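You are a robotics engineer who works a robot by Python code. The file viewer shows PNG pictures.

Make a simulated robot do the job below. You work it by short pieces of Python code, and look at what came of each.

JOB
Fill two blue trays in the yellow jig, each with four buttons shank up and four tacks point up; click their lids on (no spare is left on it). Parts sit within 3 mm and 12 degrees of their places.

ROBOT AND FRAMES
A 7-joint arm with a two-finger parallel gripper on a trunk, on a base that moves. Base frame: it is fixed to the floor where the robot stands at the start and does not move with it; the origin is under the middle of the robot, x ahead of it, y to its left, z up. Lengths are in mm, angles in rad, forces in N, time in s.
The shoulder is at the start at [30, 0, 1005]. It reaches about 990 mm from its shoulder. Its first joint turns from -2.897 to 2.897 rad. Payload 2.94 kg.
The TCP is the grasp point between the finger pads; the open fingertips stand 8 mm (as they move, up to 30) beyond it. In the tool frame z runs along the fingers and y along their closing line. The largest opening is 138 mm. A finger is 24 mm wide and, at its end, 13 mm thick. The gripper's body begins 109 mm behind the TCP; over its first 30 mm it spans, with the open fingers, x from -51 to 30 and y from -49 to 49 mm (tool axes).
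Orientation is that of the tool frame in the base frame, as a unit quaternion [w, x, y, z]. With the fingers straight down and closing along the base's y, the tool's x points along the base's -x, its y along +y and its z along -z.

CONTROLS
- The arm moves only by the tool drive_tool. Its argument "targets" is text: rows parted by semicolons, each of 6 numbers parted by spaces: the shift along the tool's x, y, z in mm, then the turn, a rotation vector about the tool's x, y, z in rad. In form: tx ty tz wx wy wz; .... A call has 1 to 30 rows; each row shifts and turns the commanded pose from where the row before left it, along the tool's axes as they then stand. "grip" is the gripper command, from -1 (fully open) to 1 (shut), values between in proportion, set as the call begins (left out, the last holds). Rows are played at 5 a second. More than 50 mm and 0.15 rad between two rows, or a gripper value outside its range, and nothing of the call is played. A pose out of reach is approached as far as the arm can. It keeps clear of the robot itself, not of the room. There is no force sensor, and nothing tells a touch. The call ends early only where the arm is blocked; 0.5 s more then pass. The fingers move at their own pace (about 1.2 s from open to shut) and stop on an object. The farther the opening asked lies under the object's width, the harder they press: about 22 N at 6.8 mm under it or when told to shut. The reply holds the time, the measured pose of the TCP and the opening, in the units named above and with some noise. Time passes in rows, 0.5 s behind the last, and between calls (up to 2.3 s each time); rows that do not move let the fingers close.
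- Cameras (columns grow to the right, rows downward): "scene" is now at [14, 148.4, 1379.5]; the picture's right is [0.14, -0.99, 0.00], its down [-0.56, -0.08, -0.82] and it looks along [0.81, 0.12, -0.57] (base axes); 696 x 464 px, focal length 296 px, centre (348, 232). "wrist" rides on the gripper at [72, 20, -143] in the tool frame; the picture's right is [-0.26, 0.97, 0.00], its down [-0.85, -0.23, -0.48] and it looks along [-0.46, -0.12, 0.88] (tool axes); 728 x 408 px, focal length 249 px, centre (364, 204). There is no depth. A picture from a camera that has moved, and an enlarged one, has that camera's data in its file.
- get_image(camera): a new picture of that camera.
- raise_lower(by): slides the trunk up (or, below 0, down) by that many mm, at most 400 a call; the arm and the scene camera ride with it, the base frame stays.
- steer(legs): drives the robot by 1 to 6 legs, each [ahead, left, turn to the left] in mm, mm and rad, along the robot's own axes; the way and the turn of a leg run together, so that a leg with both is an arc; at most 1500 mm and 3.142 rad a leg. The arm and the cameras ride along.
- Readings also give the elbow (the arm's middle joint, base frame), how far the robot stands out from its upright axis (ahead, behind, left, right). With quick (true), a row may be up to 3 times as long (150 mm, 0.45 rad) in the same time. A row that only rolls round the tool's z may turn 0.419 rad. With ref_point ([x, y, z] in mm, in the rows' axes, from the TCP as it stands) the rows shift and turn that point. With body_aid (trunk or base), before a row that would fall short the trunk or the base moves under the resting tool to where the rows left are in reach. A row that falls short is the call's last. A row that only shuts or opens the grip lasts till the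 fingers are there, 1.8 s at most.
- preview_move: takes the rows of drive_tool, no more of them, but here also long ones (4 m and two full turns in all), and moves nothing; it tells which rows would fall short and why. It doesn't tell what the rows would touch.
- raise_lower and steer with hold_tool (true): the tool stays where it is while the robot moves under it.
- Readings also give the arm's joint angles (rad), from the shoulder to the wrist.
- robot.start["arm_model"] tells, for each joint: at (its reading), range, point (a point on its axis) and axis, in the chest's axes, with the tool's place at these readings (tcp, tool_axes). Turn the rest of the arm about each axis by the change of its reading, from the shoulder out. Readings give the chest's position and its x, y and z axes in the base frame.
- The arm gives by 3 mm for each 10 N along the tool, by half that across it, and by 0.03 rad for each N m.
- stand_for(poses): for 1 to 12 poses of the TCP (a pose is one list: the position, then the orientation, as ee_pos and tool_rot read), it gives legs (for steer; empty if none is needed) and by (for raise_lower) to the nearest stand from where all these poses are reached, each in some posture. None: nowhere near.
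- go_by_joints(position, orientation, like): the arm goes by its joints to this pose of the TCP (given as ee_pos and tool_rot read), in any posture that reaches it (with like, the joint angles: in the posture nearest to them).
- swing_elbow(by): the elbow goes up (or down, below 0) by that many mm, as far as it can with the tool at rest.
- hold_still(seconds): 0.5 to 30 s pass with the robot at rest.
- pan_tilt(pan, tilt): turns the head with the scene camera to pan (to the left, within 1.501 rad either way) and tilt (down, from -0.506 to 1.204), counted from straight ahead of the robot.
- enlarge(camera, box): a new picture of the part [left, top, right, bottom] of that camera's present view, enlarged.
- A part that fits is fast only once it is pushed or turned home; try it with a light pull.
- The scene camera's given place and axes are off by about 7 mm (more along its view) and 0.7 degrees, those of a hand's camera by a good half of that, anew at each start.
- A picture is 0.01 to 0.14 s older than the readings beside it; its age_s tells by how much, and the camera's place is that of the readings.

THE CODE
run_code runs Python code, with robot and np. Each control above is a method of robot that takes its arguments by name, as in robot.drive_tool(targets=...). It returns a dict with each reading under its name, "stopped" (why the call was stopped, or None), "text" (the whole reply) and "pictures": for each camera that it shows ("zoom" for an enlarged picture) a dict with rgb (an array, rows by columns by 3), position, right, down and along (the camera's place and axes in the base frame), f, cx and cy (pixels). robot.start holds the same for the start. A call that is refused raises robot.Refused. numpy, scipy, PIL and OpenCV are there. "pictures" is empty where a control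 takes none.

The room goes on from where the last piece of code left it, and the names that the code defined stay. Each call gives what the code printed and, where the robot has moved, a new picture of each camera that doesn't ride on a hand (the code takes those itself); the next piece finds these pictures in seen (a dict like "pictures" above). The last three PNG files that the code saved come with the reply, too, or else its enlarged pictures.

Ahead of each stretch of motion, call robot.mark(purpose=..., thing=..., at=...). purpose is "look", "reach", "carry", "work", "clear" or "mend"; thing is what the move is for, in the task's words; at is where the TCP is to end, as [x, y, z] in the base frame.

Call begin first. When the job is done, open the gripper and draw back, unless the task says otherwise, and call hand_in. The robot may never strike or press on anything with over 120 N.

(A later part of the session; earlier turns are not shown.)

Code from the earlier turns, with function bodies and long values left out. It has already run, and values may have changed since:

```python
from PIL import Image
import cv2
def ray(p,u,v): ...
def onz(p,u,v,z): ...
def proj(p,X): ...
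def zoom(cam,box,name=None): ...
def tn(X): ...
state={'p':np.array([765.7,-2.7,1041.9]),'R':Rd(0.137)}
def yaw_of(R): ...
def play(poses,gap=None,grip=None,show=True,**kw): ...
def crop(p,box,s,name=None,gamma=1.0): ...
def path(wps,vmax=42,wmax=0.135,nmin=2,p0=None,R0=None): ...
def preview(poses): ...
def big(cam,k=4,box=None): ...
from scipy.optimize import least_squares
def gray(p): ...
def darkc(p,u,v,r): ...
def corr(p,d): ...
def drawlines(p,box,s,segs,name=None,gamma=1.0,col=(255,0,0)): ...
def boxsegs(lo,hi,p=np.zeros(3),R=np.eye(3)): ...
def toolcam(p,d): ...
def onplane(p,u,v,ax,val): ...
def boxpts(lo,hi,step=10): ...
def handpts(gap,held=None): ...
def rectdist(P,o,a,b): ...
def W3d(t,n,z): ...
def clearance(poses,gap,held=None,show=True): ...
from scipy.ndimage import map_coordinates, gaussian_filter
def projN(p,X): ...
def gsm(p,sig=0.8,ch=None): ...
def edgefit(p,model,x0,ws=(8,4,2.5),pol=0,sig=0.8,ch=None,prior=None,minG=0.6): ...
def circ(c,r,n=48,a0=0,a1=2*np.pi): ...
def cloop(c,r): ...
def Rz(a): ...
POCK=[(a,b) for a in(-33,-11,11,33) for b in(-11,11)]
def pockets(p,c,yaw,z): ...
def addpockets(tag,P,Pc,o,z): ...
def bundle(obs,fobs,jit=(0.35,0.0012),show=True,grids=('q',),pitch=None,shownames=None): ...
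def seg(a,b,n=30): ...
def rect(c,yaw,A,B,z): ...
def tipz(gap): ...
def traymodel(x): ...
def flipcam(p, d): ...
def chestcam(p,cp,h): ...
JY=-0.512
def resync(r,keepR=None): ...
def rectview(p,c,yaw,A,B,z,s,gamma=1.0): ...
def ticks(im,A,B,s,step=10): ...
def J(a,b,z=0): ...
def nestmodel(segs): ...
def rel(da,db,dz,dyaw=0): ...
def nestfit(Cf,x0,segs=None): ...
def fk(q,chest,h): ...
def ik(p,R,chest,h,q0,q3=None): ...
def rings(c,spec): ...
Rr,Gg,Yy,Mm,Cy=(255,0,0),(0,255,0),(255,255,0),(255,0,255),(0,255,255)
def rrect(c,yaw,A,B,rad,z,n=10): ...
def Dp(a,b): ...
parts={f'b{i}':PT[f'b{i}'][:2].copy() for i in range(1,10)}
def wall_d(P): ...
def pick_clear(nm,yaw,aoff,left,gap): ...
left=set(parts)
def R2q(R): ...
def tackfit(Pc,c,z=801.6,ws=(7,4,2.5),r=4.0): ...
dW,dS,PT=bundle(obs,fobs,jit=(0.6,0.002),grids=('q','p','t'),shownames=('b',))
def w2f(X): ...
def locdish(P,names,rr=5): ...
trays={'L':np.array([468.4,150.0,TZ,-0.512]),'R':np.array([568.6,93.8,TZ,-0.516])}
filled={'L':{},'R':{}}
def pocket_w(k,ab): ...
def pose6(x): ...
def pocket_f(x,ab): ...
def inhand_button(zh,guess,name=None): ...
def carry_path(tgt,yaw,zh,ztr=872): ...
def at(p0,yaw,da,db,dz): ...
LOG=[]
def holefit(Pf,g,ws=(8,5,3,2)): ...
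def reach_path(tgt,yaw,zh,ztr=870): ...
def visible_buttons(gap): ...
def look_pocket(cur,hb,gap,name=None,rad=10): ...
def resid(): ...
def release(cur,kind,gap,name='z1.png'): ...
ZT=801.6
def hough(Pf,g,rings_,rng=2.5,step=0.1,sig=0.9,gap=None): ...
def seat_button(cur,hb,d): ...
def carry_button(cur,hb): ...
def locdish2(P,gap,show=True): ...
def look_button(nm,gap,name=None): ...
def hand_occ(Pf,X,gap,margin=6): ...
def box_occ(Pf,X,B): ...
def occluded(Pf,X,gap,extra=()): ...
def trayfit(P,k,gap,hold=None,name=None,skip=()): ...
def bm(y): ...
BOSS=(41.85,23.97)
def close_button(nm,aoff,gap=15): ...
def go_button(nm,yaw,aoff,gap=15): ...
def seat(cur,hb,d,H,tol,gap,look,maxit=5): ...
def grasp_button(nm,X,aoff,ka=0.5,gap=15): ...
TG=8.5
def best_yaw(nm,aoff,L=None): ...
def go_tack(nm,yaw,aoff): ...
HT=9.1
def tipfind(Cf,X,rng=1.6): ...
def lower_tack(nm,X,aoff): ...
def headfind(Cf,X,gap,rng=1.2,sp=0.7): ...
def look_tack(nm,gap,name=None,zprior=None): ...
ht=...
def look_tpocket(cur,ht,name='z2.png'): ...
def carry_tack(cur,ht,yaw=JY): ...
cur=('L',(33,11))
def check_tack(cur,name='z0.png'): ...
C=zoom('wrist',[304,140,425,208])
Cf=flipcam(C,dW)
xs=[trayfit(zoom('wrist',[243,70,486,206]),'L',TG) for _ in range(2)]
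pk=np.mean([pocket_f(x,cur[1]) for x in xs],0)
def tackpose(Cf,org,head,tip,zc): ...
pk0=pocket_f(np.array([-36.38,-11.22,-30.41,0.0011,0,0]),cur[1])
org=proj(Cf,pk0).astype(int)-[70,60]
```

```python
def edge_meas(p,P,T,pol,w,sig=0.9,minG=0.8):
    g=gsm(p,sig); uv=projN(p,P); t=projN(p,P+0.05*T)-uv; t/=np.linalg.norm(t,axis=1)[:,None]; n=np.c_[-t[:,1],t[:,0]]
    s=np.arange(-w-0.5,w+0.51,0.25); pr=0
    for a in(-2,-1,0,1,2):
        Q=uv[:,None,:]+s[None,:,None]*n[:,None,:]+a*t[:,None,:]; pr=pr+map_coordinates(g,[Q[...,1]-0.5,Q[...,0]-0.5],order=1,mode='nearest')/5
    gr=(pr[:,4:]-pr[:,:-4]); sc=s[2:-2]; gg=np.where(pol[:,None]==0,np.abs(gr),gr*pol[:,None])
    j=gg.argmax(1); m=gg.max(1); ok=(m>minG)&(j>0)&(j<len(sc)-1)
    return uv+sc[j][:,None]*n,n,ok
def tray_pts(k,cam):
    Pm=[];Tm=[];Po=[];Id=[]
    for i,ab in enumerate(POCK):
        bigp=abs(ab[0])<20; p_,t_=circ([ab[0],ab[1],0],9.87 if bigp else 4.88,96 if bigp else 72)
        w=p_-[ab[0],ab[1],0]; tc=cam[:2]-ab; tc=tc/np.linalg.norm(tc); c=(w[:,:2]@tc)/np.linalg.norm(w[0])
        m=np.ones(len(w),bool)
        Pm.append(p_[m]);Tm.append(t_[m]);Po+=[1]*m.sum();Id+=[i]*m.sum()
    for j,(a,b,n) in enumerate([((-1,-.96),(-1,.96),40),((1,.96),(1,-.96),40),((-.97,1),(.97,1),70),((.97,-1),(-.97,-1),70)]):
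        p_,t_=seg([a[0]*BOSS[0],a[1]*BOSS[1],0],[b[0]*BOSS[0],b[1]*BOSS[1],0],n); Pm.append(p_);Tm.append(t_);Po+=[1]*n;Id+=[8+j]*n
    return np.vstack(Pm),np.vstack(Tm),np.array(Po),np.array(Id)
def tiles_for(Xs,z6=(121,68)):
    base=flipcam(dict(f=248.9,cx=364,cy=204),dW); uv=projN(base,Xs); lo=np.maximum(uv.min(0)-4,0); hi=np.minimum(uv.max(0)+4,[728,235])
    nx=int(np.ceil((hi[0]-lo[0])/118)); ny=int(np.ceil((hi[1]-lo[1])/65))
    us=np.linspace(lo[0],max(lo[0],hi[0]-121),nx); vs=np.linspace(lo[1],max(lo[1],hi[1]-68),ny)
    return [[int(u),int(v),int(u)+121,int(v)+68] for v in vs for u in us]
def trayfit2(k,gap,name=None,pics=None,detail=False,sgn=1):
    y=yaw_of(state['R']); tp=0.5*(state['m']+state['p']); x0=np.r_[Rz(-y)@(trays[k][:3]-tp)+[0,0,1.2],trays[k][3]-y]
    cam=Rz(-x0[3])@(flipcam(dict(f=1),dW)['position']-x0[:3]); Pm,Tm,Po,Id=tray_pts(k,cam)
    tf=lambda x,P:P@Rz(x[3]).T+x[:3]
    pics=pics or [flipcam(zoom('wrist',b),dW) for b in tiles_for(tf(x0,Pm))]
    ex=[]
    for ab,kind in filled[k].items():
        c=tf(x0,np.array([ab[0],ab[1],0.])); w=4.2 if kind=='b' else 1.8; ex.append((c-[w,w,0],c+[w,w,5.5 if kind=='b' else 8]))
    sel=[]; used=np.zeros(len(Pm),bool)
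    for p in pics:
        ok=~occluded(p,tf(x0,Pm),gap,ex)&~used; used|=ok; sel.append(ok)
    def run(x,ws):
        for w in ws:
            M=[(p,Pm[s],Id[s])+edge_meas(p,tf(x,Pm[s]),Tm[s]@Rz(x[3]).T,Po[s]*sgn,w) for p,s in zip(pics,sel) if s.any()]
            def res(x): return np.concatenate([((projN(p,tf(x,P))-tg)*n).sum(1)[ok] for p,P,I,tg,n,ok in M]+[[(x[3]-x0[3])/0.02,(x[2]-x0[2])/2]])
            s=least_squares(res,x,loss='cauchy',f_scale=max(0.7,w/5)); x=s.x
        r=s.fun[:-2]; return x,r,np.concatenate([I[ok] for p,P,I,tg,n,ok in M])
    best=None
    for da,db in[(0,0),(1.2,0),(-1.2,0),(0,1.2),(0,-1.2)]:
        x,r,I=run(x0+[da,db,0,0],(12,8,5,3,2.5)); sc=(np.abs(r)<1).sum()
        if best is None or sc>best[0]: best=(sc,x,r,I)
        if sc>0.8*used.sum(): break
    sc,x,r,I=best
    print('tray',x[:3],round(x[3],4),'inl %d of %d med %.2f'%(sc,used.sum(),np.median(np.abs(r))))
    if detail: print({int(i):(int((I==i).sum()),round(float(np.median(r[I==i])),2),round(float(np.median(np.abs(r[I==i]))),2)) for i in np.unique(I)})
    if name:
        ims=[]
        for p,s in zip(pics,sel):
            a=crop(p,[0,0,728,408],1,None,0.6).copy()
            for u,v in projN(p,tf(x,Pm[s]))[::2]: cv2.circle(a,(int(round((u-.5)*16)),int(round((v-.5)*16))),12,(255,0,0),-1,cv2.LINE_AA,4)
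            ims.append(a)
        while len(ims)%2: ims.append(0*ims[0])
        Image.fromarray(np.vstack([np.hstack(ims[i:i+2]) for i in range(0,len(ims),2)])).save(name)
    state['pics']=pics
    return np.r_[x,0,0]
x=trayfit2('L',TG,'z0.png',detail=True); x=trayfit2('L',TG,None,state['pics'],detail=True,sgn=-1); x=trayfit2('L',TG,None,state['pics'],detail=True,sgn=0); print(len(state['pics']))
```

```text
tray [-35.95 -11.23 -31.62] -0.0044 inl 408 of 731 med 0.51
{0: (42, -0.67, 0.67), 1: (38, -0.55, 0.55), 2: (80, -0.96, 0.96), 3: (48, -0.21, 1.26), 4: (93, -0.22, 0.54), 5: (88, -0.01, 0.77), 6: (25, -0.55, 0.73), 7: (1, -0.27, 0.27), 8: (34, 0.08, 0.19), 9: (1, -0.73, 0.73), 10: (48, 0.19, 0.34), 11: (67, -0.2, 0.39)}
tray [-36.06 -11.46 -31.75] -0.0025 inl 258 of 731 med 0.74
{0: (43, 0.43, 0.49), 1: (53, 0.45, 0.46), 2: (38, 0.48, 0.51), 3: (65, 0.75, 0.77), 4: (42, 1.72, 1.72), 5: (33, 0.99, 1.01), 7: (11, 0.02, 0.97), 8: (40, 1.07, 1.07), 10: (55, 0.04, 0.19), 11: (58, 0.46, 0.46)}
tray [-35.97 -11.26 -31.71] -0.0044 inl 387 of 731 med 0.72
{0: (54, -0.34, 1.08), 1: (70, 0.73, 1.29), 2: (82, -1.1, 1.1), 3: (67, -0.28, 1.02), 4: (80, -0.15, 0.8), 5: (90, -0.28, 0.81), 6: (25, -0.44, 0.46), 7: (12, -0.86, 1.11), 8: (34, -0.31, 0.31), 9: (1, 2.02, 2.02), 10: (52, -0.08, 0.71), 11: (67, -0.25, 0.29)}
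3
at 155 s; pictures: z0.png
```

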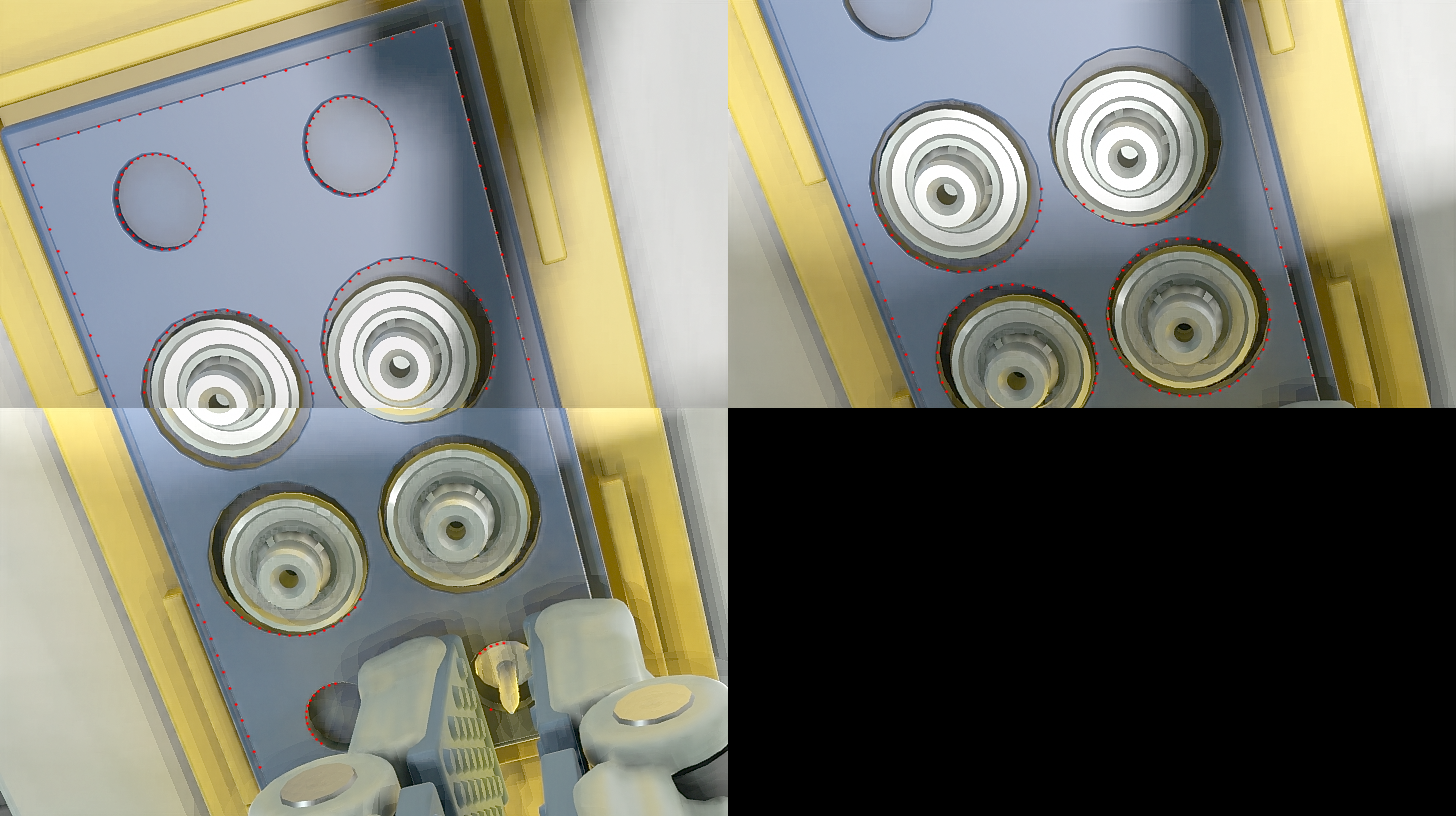

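```python
_tp=tray_pts
def tray_pts(k,cam):
    P,T,Po,Id=_tp(k,cam); P=P.copy()
    for i,ab in enumerate(POCK):
        m=Id==i; w=P[m]-[ab[0],ab[1],0]; P[m]=[ab[0],ab[1],0]+w*(1+0.07/np.linalg.norm(w[0]))
    return P,T,Po,Id
def look_tpocket(cur,ht,name='z2.png',gap=2):
    x=trayfit2(cur[0],gap,name); pk=pocket_f(x,cur[1]); d=pk-ht
    y=yaw_of(state['R']); err=pocket_w(*cur)-Rz(y)@pk-state['p']
    print('pocket - part',d,'true-cmd (tool)',Rz(-y)@err,'resid',resid()); LOG.append((cur,state['p'].copy(),y,err)); return d
robot.mark(purpose='mend',thing='tack caught on its pocket rim',at=[float(v) for v in state['p']+Rz(JY)@[1.7,0,0]])
play([rel(0,0,0)],grip=1)
ht=np.array([-4.7,-0.2,-31.7]); d=look_tpocket(cur,ht,None)
play([rel(0.4,0,0.4),rel(1.0,0,0.4)]); d=look_tpocket(cur,ht,None)
zoom('wrist',[304,140,425,208],'z0.png');
```

```text
t 155.5 pos [503.6, 142.3, 844.1] yaw -0.5118 tilt [0.0, 0.0] gap 1.2 q [-0.614, 0.302, -0.459, 2.332, 0.255, 0.552, 1.147] chest [262.7, -136.2, 1061.6]  
tray [-35.46 -10.91 -31.8 ] -0.0049 inl 435 of 730 med 0.71
pocket - part [ 2.29  0.13 -0.1 ] true-cmd (tool) [-1.41  0.2  -1.55] resid [-2.36 -0.34 -1.25]
t 156.1 pos [506.0, 140.1, 843.8] yaw -0.5118 tilt [0.0, 0.0] gap 1.2 q [-0.613, 0.302, -0.459, 2.33, 0.255, 0.552, 1.143] chest [262.8, -136.3, 1061.6]  
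tray [-36.56 -10.74 -31.82] -0.0046 inl 450 of 745 med 0.66
pocket - part [ 1.19  0.31 -0.12] true-cmd (tool) [-1.3   0.02 -1.92] resid [-0.19 -1.08 -1.95]
at 156 s; pictures: scene, z0.png
```

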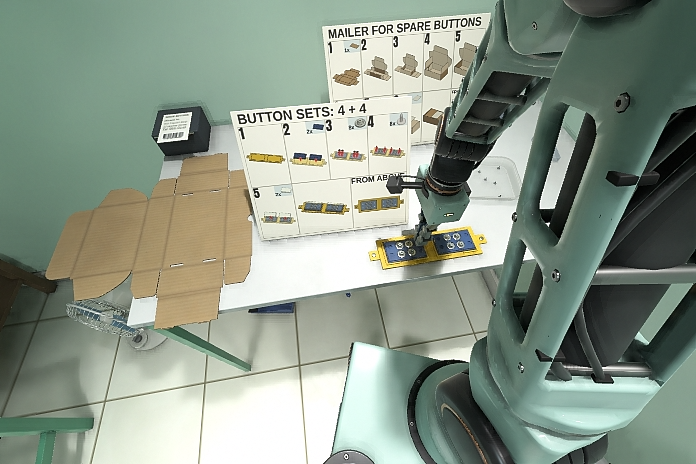

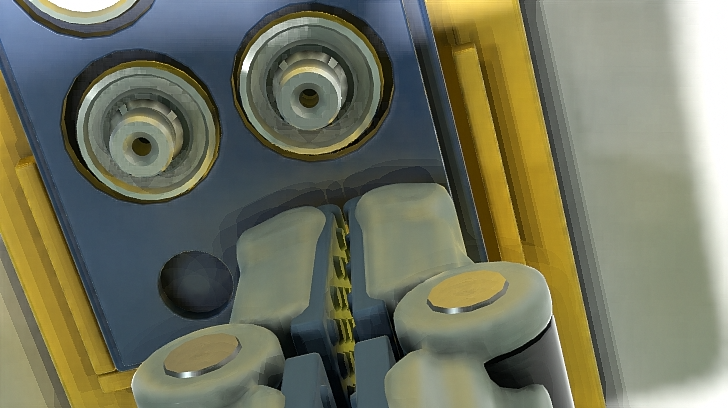

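```python
play([rel(0.9,0.2,0)]); d=look_tpocket(cur,ht,None)
def check_tack(cur,name='z0.png'):
    x=trayfit2(cur[0],TG); pk=pocket_f(x,cur[1])
    C=zoom('wrist',[304,140,425,208]); Cf=flipcam(C,dW); Xh,sc=headfind(Cf,pk+[0,0,-1.3],TG,1.4,2)
    print('tack - pocket',Xh-pk,'score %.2f'%sc)
    uv=proj(Cf,pk).astype(int); box=[uv[0]-70,uv[1]-60,uv[0]+70,uv[1]+70]
    Image.fromarray(np.hstack([crop(Cf,box,5,None,0.7),drawlines(Cf,box,5,rings(Xh,[(3.95,Xh[2],Gg),(0.4,Xh[2]+HT,Rr)])+rings(pk,[(4.95,pk[2],Cy)]),gamma=0.7)])).save(name)
if -0.7<d[0]<0.6:
    release(cur,'t',TG,None); check_tack(cur)
```

```text
t 156.6 pos [505.1, 140.3, 845.7] yaw -0.5118 tilt [0.0, 0.0] gap 1.2 q [-0.614, 0.3, -0.461, 2.33, 0.251, 0.555, 1.145] chest [262.8, -136.3, 1061.6]  
tray [-36.72 -10.79 -32.83] -0.0049 inl 450 of 746 med 0.72
pocket - part [ 1.03  0.25 -1.13] true-cmd (tool) [-2.05 -0.12 -0.91] resid [-1.97 -1.55 -0.05]
at 157 s; pictures: scene, 508_zoom.png, 509_zoom.png, 510_zoom.png
```

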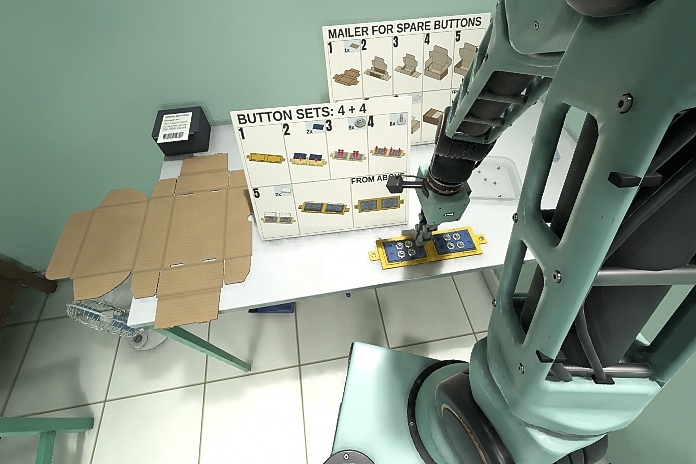

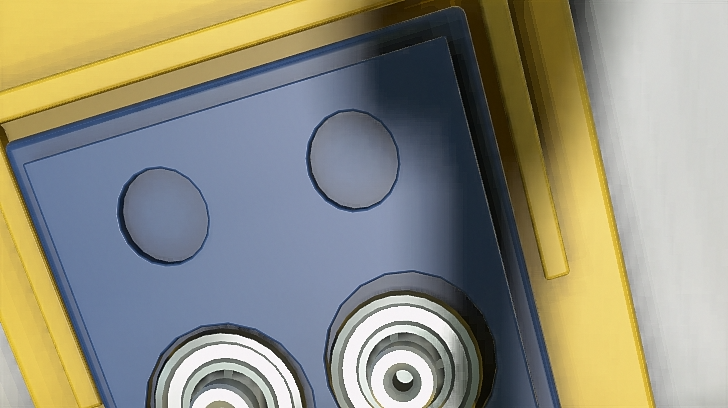

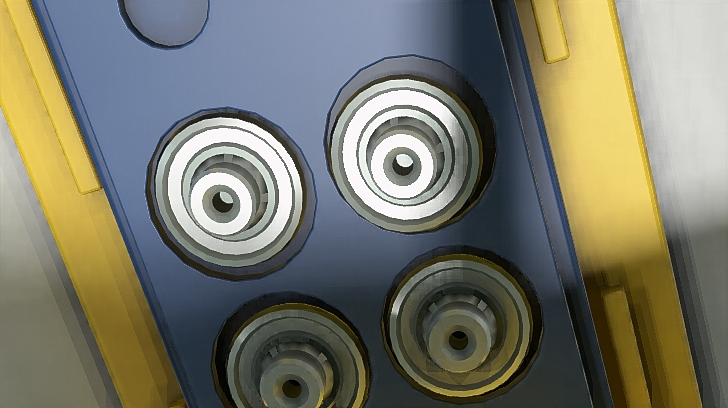

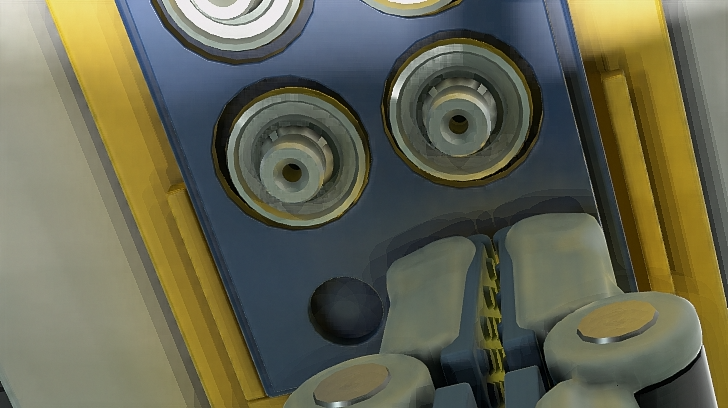

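```python
d=look_tpocket(cur,np.array(ht),'z0.png')
C=zoom('wrist',[304,140,425,208]); Cf=flipcam(C,dW)
x=trayfit2(cur[0],2); pk=pocket_f(x,cur[1])
uv=proj(Cf,pk).astype(int); box=[uv[0]-90,uv[1]-80,uv[0]+90,uv[1]+70]
Image.fromarray(np.hstack([crop(Cf,box,4,None,0.7),drawlines(Cf,box,4,rings(np.array(ht),[(3.95,ht[2],Gg)])+rings(pk,[(4.95,pk[2],Cy)]),gamma=0.7)])).save('z1.png')
print(pk, state['r']['finger_gap'])
```

```text
tray [-36.72 -10.79 -32.83] -0.0048 inl 447 of 746 med 0.70
pocket - part [ 1.03  0.25 -1.13] true-cmd (tool) [-2.05 -0.12 -0.91] resid [-1.97 -1.55 -0.05]
tray [-36.72 -10.79 -32.83] -0.0048 inl 448 of 746 med 0.71
[ -3.67   0.05 -32.83] 1.2
at 157 s; pictures: z0.png, z1.png
```

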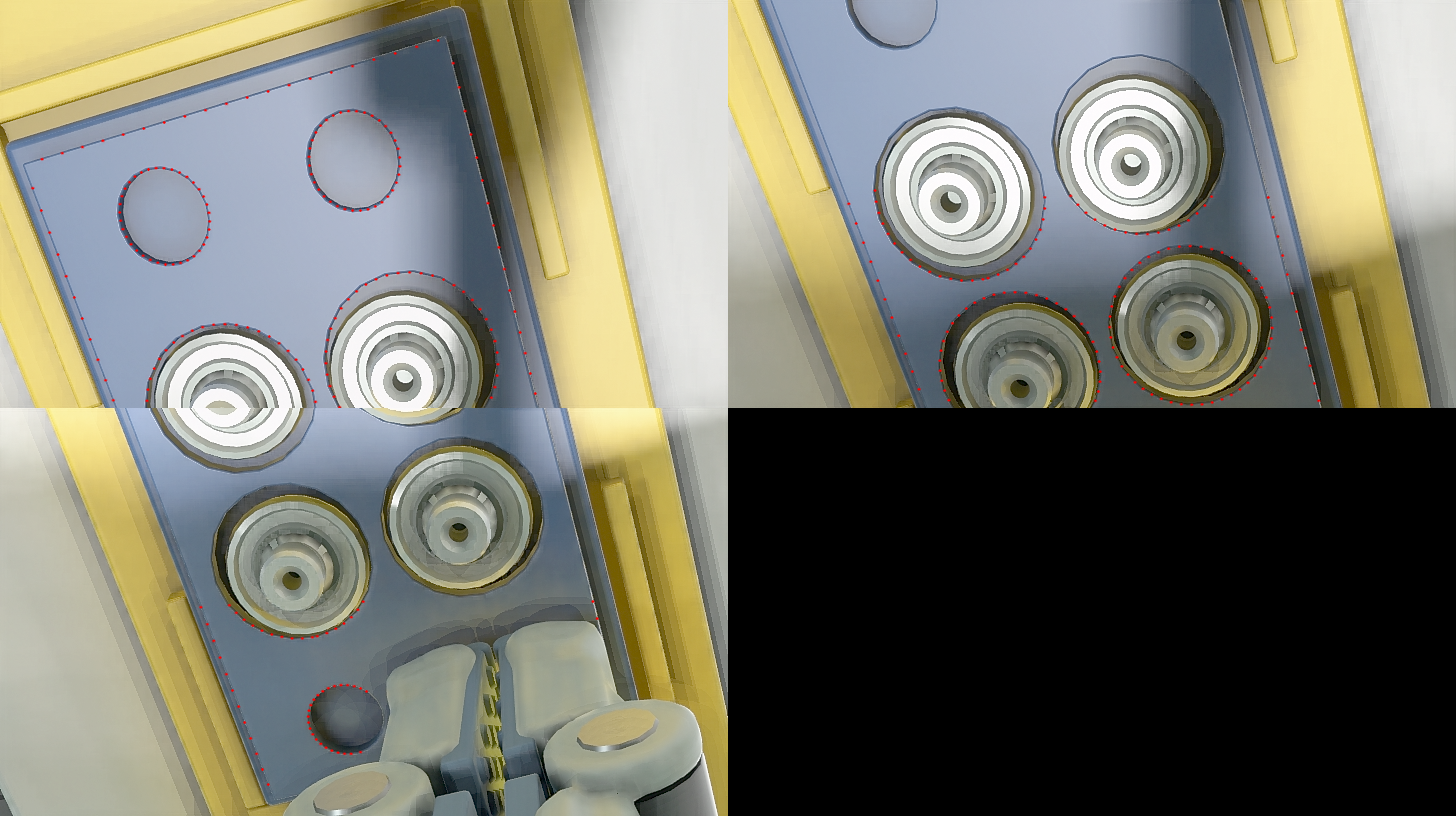

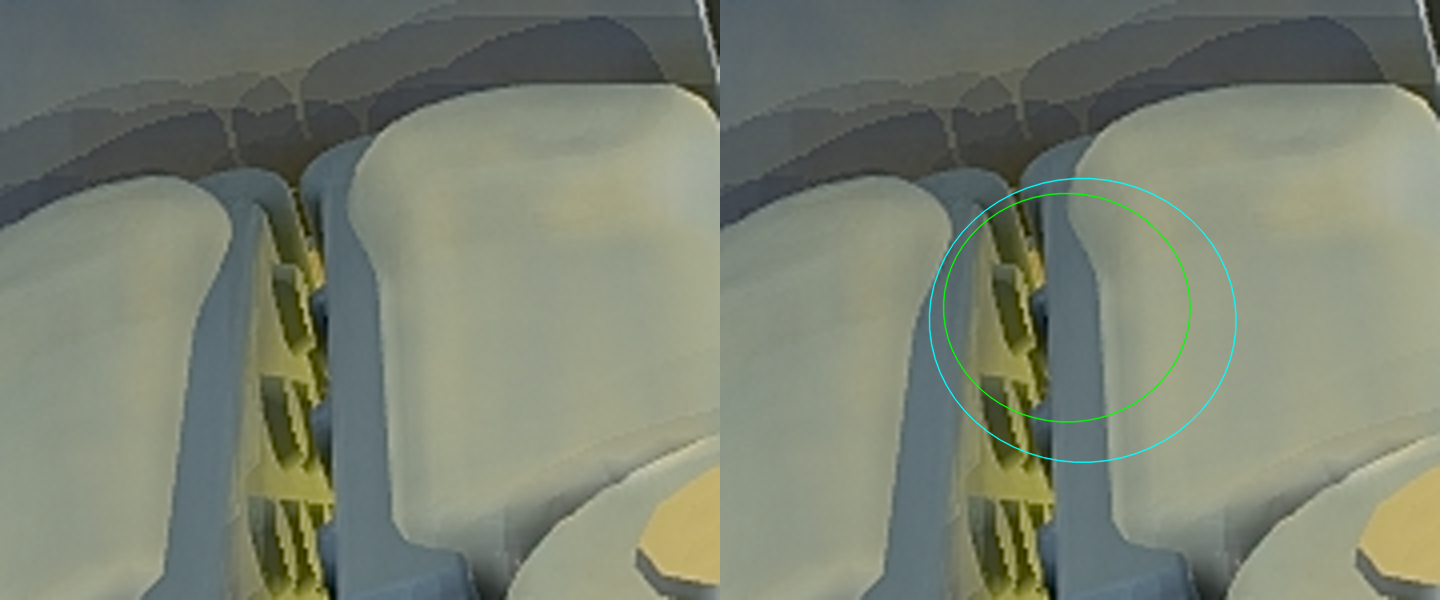

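```python
robot.mark(purpose='mend',thing='tack into its pocket',at=[float(v) for v in state['p']+[0.6,-0.3,-1]])
play([rel(0.7,0.1,-0.3),rel(0.7,0.1,-1.0)])
d=look_tpocket(cur,np.array(ht),None)
```

```text
t 157.1 pos [507.5, 141.0, 844.4] yaw -0.5118 tilt [0.0, 0.0] gap 1.2 q [-0.609, 0.305, -0.459, 2.327, 0.257, 0.555, 1.14] chest [262.8, -136.3, 1061.6]  
tray [-37.91 -11.6  -31.8 ] -0.0035 inl 446 of 756 med 0.74
pocket - part [-0.17 -0.51 -0.1 ] true-cmd (tool) [-1.54  0.54 -0.95] resid [-0.92  0.14 -0.35]
at 157 s; pictures: scene, 520_zoom.png, 521_zoom.png, 522_zoom.png
```

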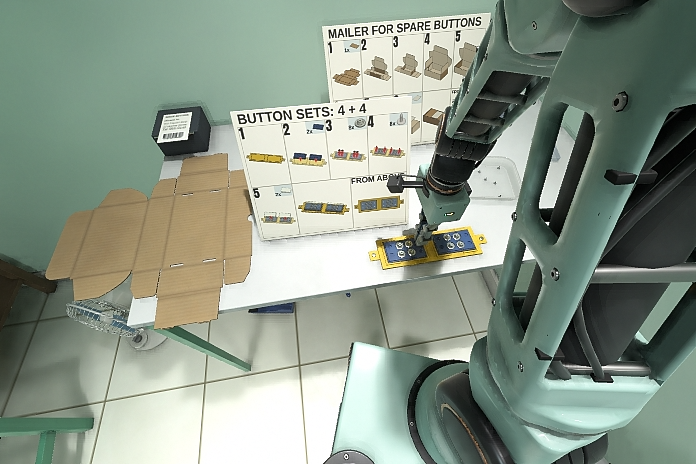

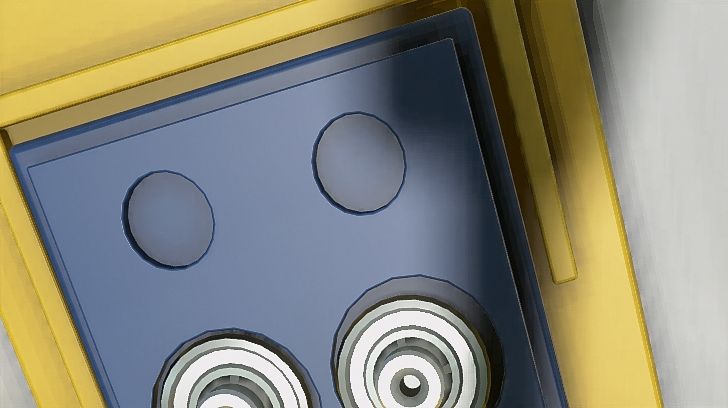

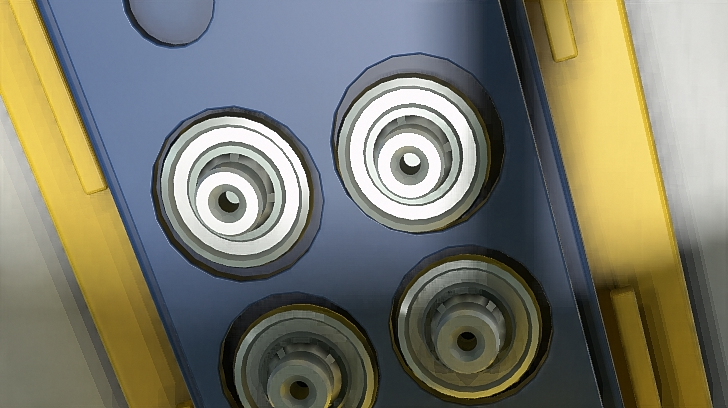

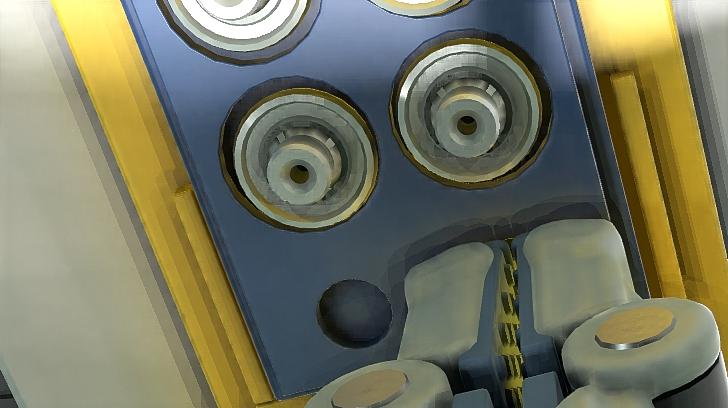

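```python
release(cur,'t',TG,None); check_tack(cur)
```

```text
t 157.7 pos [507.4, 141.0, 844.5] yaw -0.5118 tilt [0.0, 0.0] gap 7.9 q [-0.609, 0.305, -0.459, 2.327, 0.255, 0.553, 1.14] chest [262.8, -136.3, 1061.6]  
tray [-37.86 -11.54 -31.82] -0.0033 inl 444 of 748 med 0.73
tack - pocket [ 0.24  0.64 -1.3 ] score 0.86
at 158 s; pictures: scene, z0.png
```

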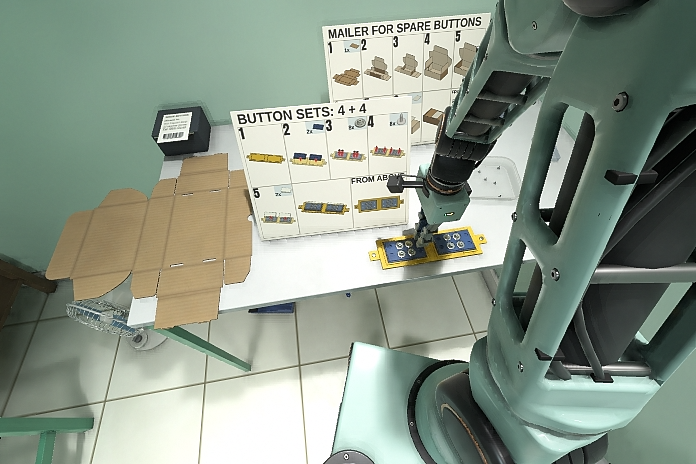

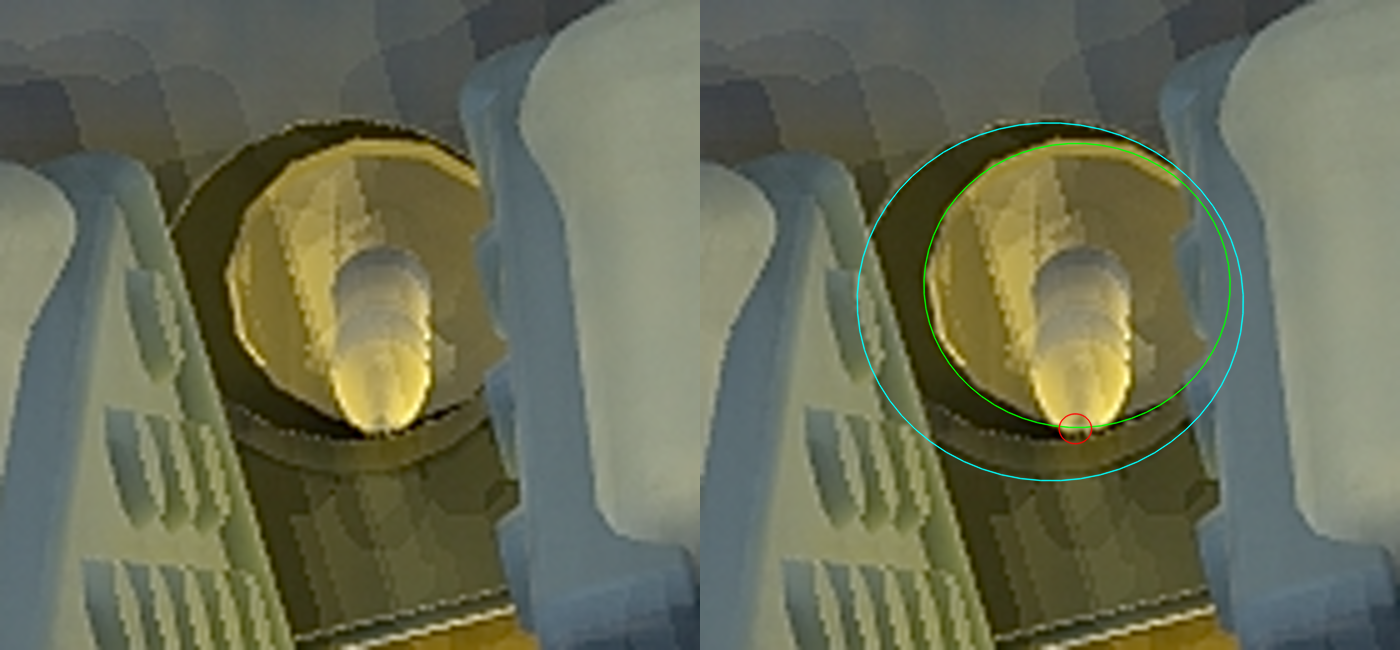

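```python
nm,yaw,aoff='t6',-0.52,0
print(left,{k:np.round(v,1) for k,v in parts.items() if k in left})
ps=go_tack(nm,yaw,aoff); play(ps)
X,sc=look_tack(nm,TG,'z0.png')
```

```text
{'t5', 't3', 't7', 'k1', 't6', 'k3', 't2', 'b1', 't8', 't1', 'k2', 't9'} {'b1': array([727., 249.]), 't1': array([743.7, 266.6]), 't2': array([696. , 214.2]), 't3': array([738.9, 221.9]), 't5': array([796.1, 193.2]), 't6': array([786.1, 165.6]), 't7': array([795.2, 141.7]), 't8': array([847.4, 168.4]), 't9': array([766.3, 107. ]), 'k1': array([680.2, 194.3]), 'k2': array([781.7, 218.3]), 'k3': array([762.6, 239.4])}
clear (np.float64(6.287336036571485), 't7')
{'card1': (40, 0, [16.0, 40.0, 5.0])}
10 rows: every row is in reach
t 160.2 pos [786.2, 166.3, 846.1] yaw -0.5220 tilt [-0.0039, 0.001] gap 7.9 q [-0.129, 0.812, -0.45, 1.44, 0.393, 0.981, 0.778] chest [262.8, -136.2, 1061.6]  
locdish [ 0.35 -0.14  0.85] sdz 0.58 [-0.0005, -0.0001, 0.0026] {'t5': [-0.1, 0.4], 't9': [0.1, -0.6]}
t6 at [  0.29  -0.78 -43.6 ] score 0.77 pred [  0.29  -0.78 -43.6 ] true-cmd (tool) [-0.63  0.16 -0.8 ] resid [-0.55  0.01  0.1 ]
at 160 s; pictures: scene, z0.png
```

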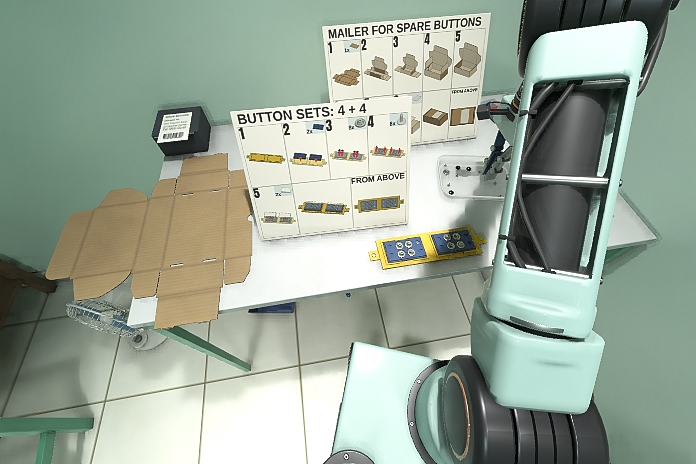

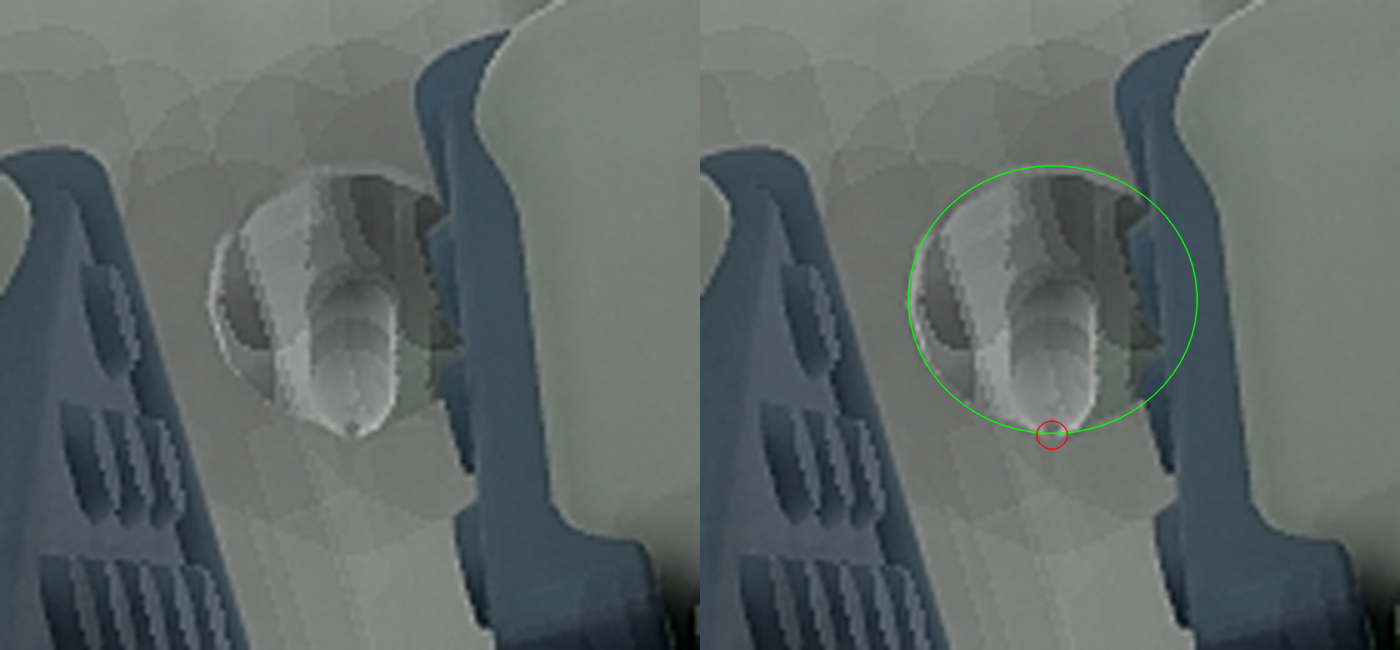

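```python
X,sc=lower_tack(nm,X,aoff)
```

```text
t 161.2 pos [783.6, 165.4, 836.3] yaw -0.5220 tilt [-0.0039, 0.001] gap 7.9 q [-0.127, 0.824, -0.443, 1.456, 0.4, 0.955, 0.773] chest [262.8, -136.2, 1061.6]  
locdish [1.22 0.66 0.24] sdz 0.97 [0.0001, -0.0001, -0.0003] {'t5': [-0.1, -0.1]}
t6 at [  2.03   0.84 -33.28] score 0.87 pred [  1.83   1.32 -33.28] true-cmd (tool) [-2.51 -1.05  0.18] resid [-2.51 -1.65  1.6 ]
at 161 s; pictures: scene, z1.png
```

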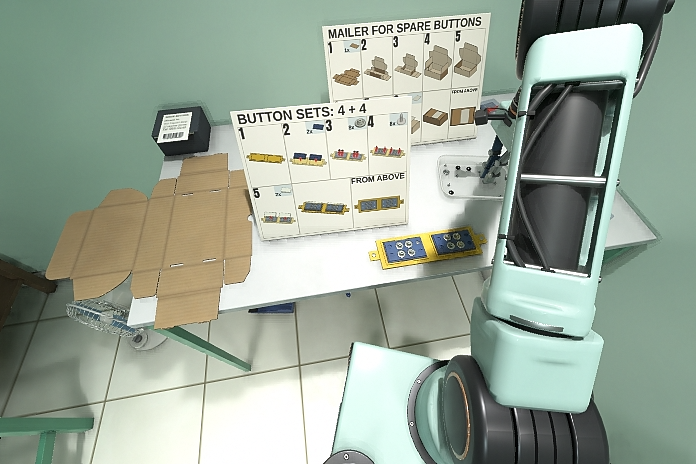

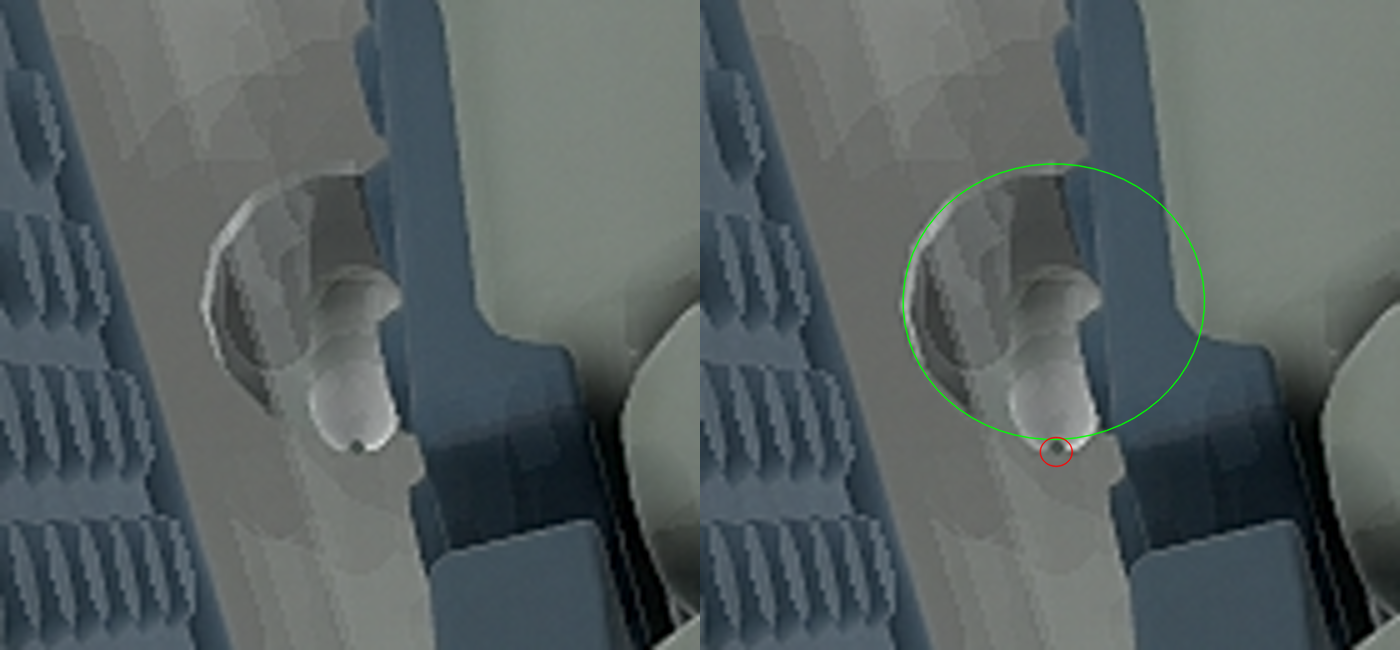

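```python
def dishpos(nm,gap,z):
    C2=zoom('wrist',[243,80,486,216]); f=locdish2(C2,gap); X=f(np.r_[parts[nm],ZT]); Cf=flipcam(C2,dW)
    return onz(Cf,*proj(Cf,X),z)
def close_tack(nm,X):
    P0=dishpos(nm,TG,X[2]); play([rel(0,0,0)],grip=1); P1=dishpos(nm,2,X[2])
    print('shift of dish in hand while closing',P1-P0)
    left.discard(nm)
    return np.array([X[0],-0.2,X[2]]),P1-P0
ht,sh=close_tack(nm,X)
zoom('wrist',[304,140,425,208],'z0.png');
```

```text
locdish [1.19 0.67 0.23] sdz 0.97 [0.0001, -0.0001, -0.0003] {'t5': [-0.1, -0.1]}
t 161.7 pos [783.6, 165.4, 836.4] yaw -0.5220 tilt [-0.0039, 0.001] gap 1.2 q [-0.127, 0.824, -0.443, 1.456, 0.4, 0.955, 0.773] chest [262.8, -136.3, 1061.6]  
locdish [1.28 0.38 0.24] sdz 0.97 [0.0001, -0.0001, -0.0003] {'t5': [-0.1, -0.1]}
shift of dish in hand while closing [ 0.07 -0.29  0.  ]
at 162 s; pictures: scene, z0.png
```

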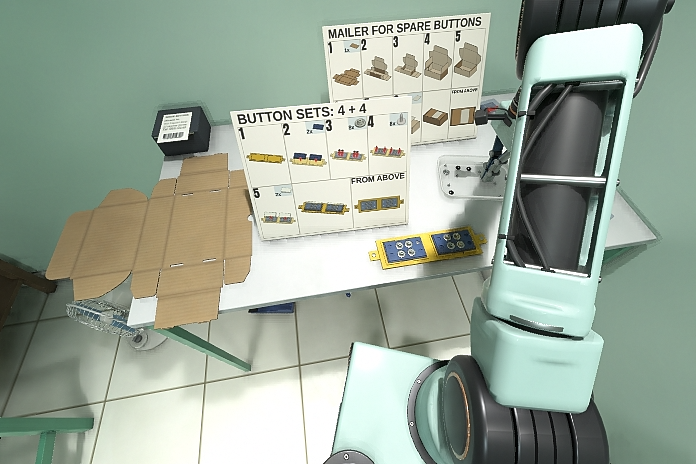

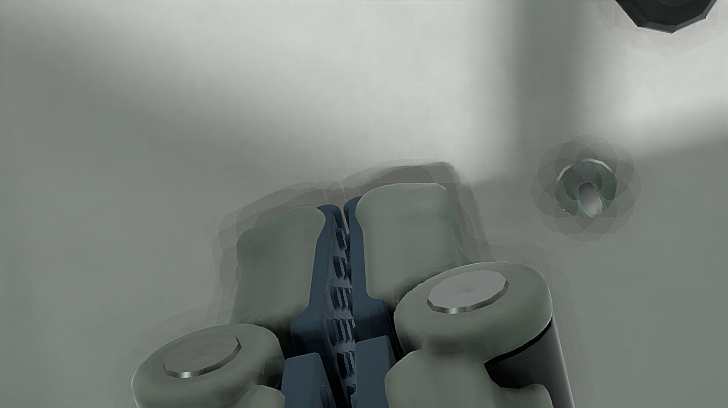

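```python
ht[0]+=0.05
cur=('L',(-33,11))
d=carry_tack(cur,ht)
uv=proj(corr(seen['scene'],dS),state['m']+[0,0,-30]); 
S=robot.get_image(camera='scene')['pictures']['scene']; uv=proj(corr(S,dS),state['m']+[0,0,-30]).astype(int)
zoom('scene',[int(uv[0]-58),int(uv[1]-39),int(uv[0]+58),int(uv[1]+39)],'z1.png');
```

```text
{'card1': (43, 11, [-16.0, 34.0, 3.0])}
12 rows: every row is in reach
t 164.4 pos [440.9, 176.5, 848.0] yaw -0.5157 tilt [0.0, 0.0] gap 1.2 q [-0.799, 0.272, -0.422, 2.351, 0.213, 0.552, 1.398] chest [262.8, -136.2, 1061.6]  
tray [25.35 -3.12 -9.63] -0.0017 inl 30 of 40 med 0.20
pocket - part [-9.7   8.13 23.65] true-cmd (tool) [  9.63  -7.35 -28.55] resid [-1.95 -0.79 -2.18]
at 164 s; pictures: scene, z2.png, z1.png
```

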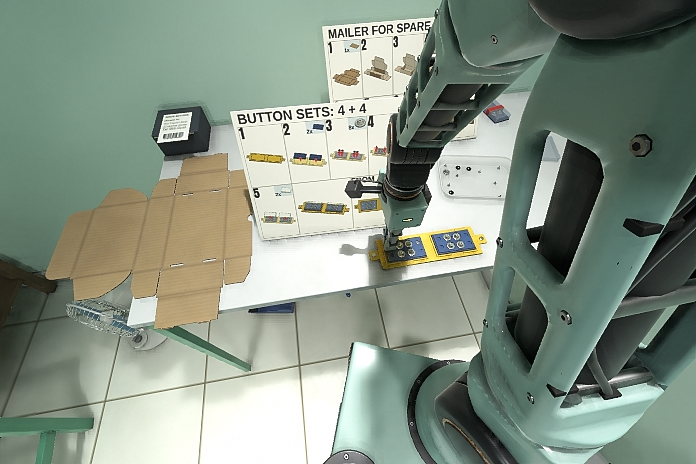

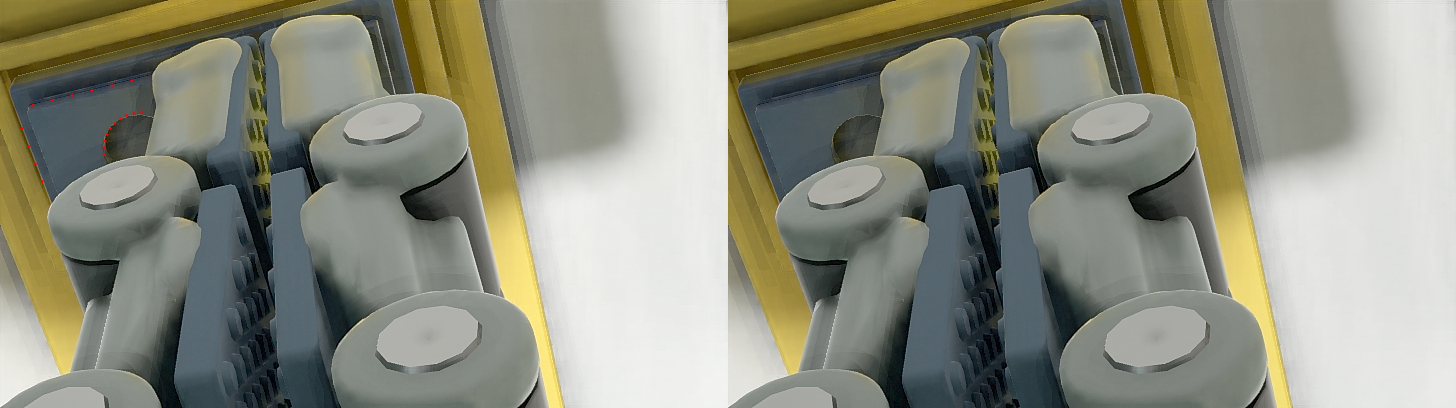

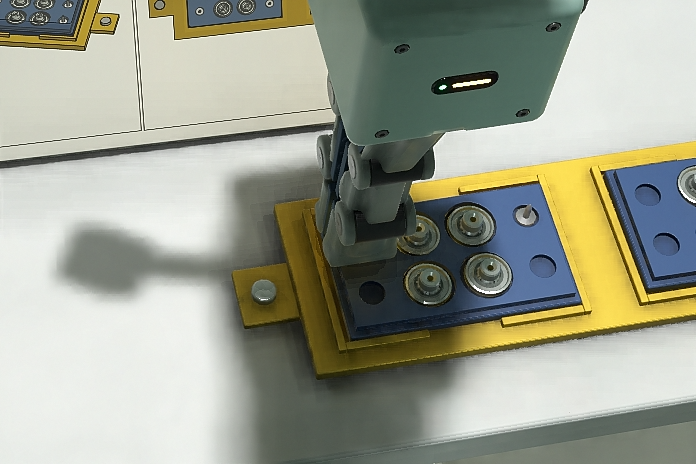

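```python
C=zoom('wrist',[304,130,425,198]); Cf=flipcam(C,dW)
y=yaw_of(state['R']); tp=0.5*(state['m']+state['p']); k='L'; x0=np.r_[Rz(-y)@(trays[k][:3]-tp)+[0,0,1.2],trays[k][3]-y]
print(x0)
cam=Rz(-x0[3])@(flipcam(dict(f=1),dW)['position']-x0[:3]); Pm,Tm,Po,Id=tray_pts(k,cam)
tf=lambda x,P:P@Rz(x[3]).T+x[:3]
ok=~occluded(Cf,tf(x0,Pm),2,[])
a=crop(Cf,[0,0,728,408],2,None,0.6).copy()
for (u,v),o in zip(projN(Cf,tf(x0,Pm)),ok): cv2.circle(a,(int(round((2*u-.5)*16)),int(round((2*v-.5)*16))),20,(255,0,0) if o else (0,255,0),-1,cv2.LINE_AA,4)
Image.fromarray(a).save('z0.png')
zoom('wrist',[243,60,486,196],'z1.png')
print(np.unique(Id,return_counts=True))
import dis
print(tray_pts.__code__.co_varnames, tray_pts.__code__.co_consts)
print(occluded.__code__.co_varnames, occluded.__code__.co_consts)
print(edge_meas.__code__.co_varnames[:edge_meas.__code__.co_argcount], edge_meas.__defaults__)
```

```text
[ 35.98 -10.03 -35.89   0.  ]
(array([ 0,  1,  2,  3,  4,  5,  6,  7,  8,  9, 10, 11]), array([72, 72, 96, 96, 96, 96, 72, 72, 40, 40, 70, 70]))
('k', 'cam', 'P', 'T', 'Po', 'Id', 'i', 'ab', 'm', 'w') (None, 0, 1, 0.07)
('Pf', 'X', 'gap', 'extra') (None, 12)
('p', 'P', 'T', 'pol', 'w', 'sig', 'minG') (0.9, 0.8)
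at 164 s; pictures: z0.png, z1.png
```

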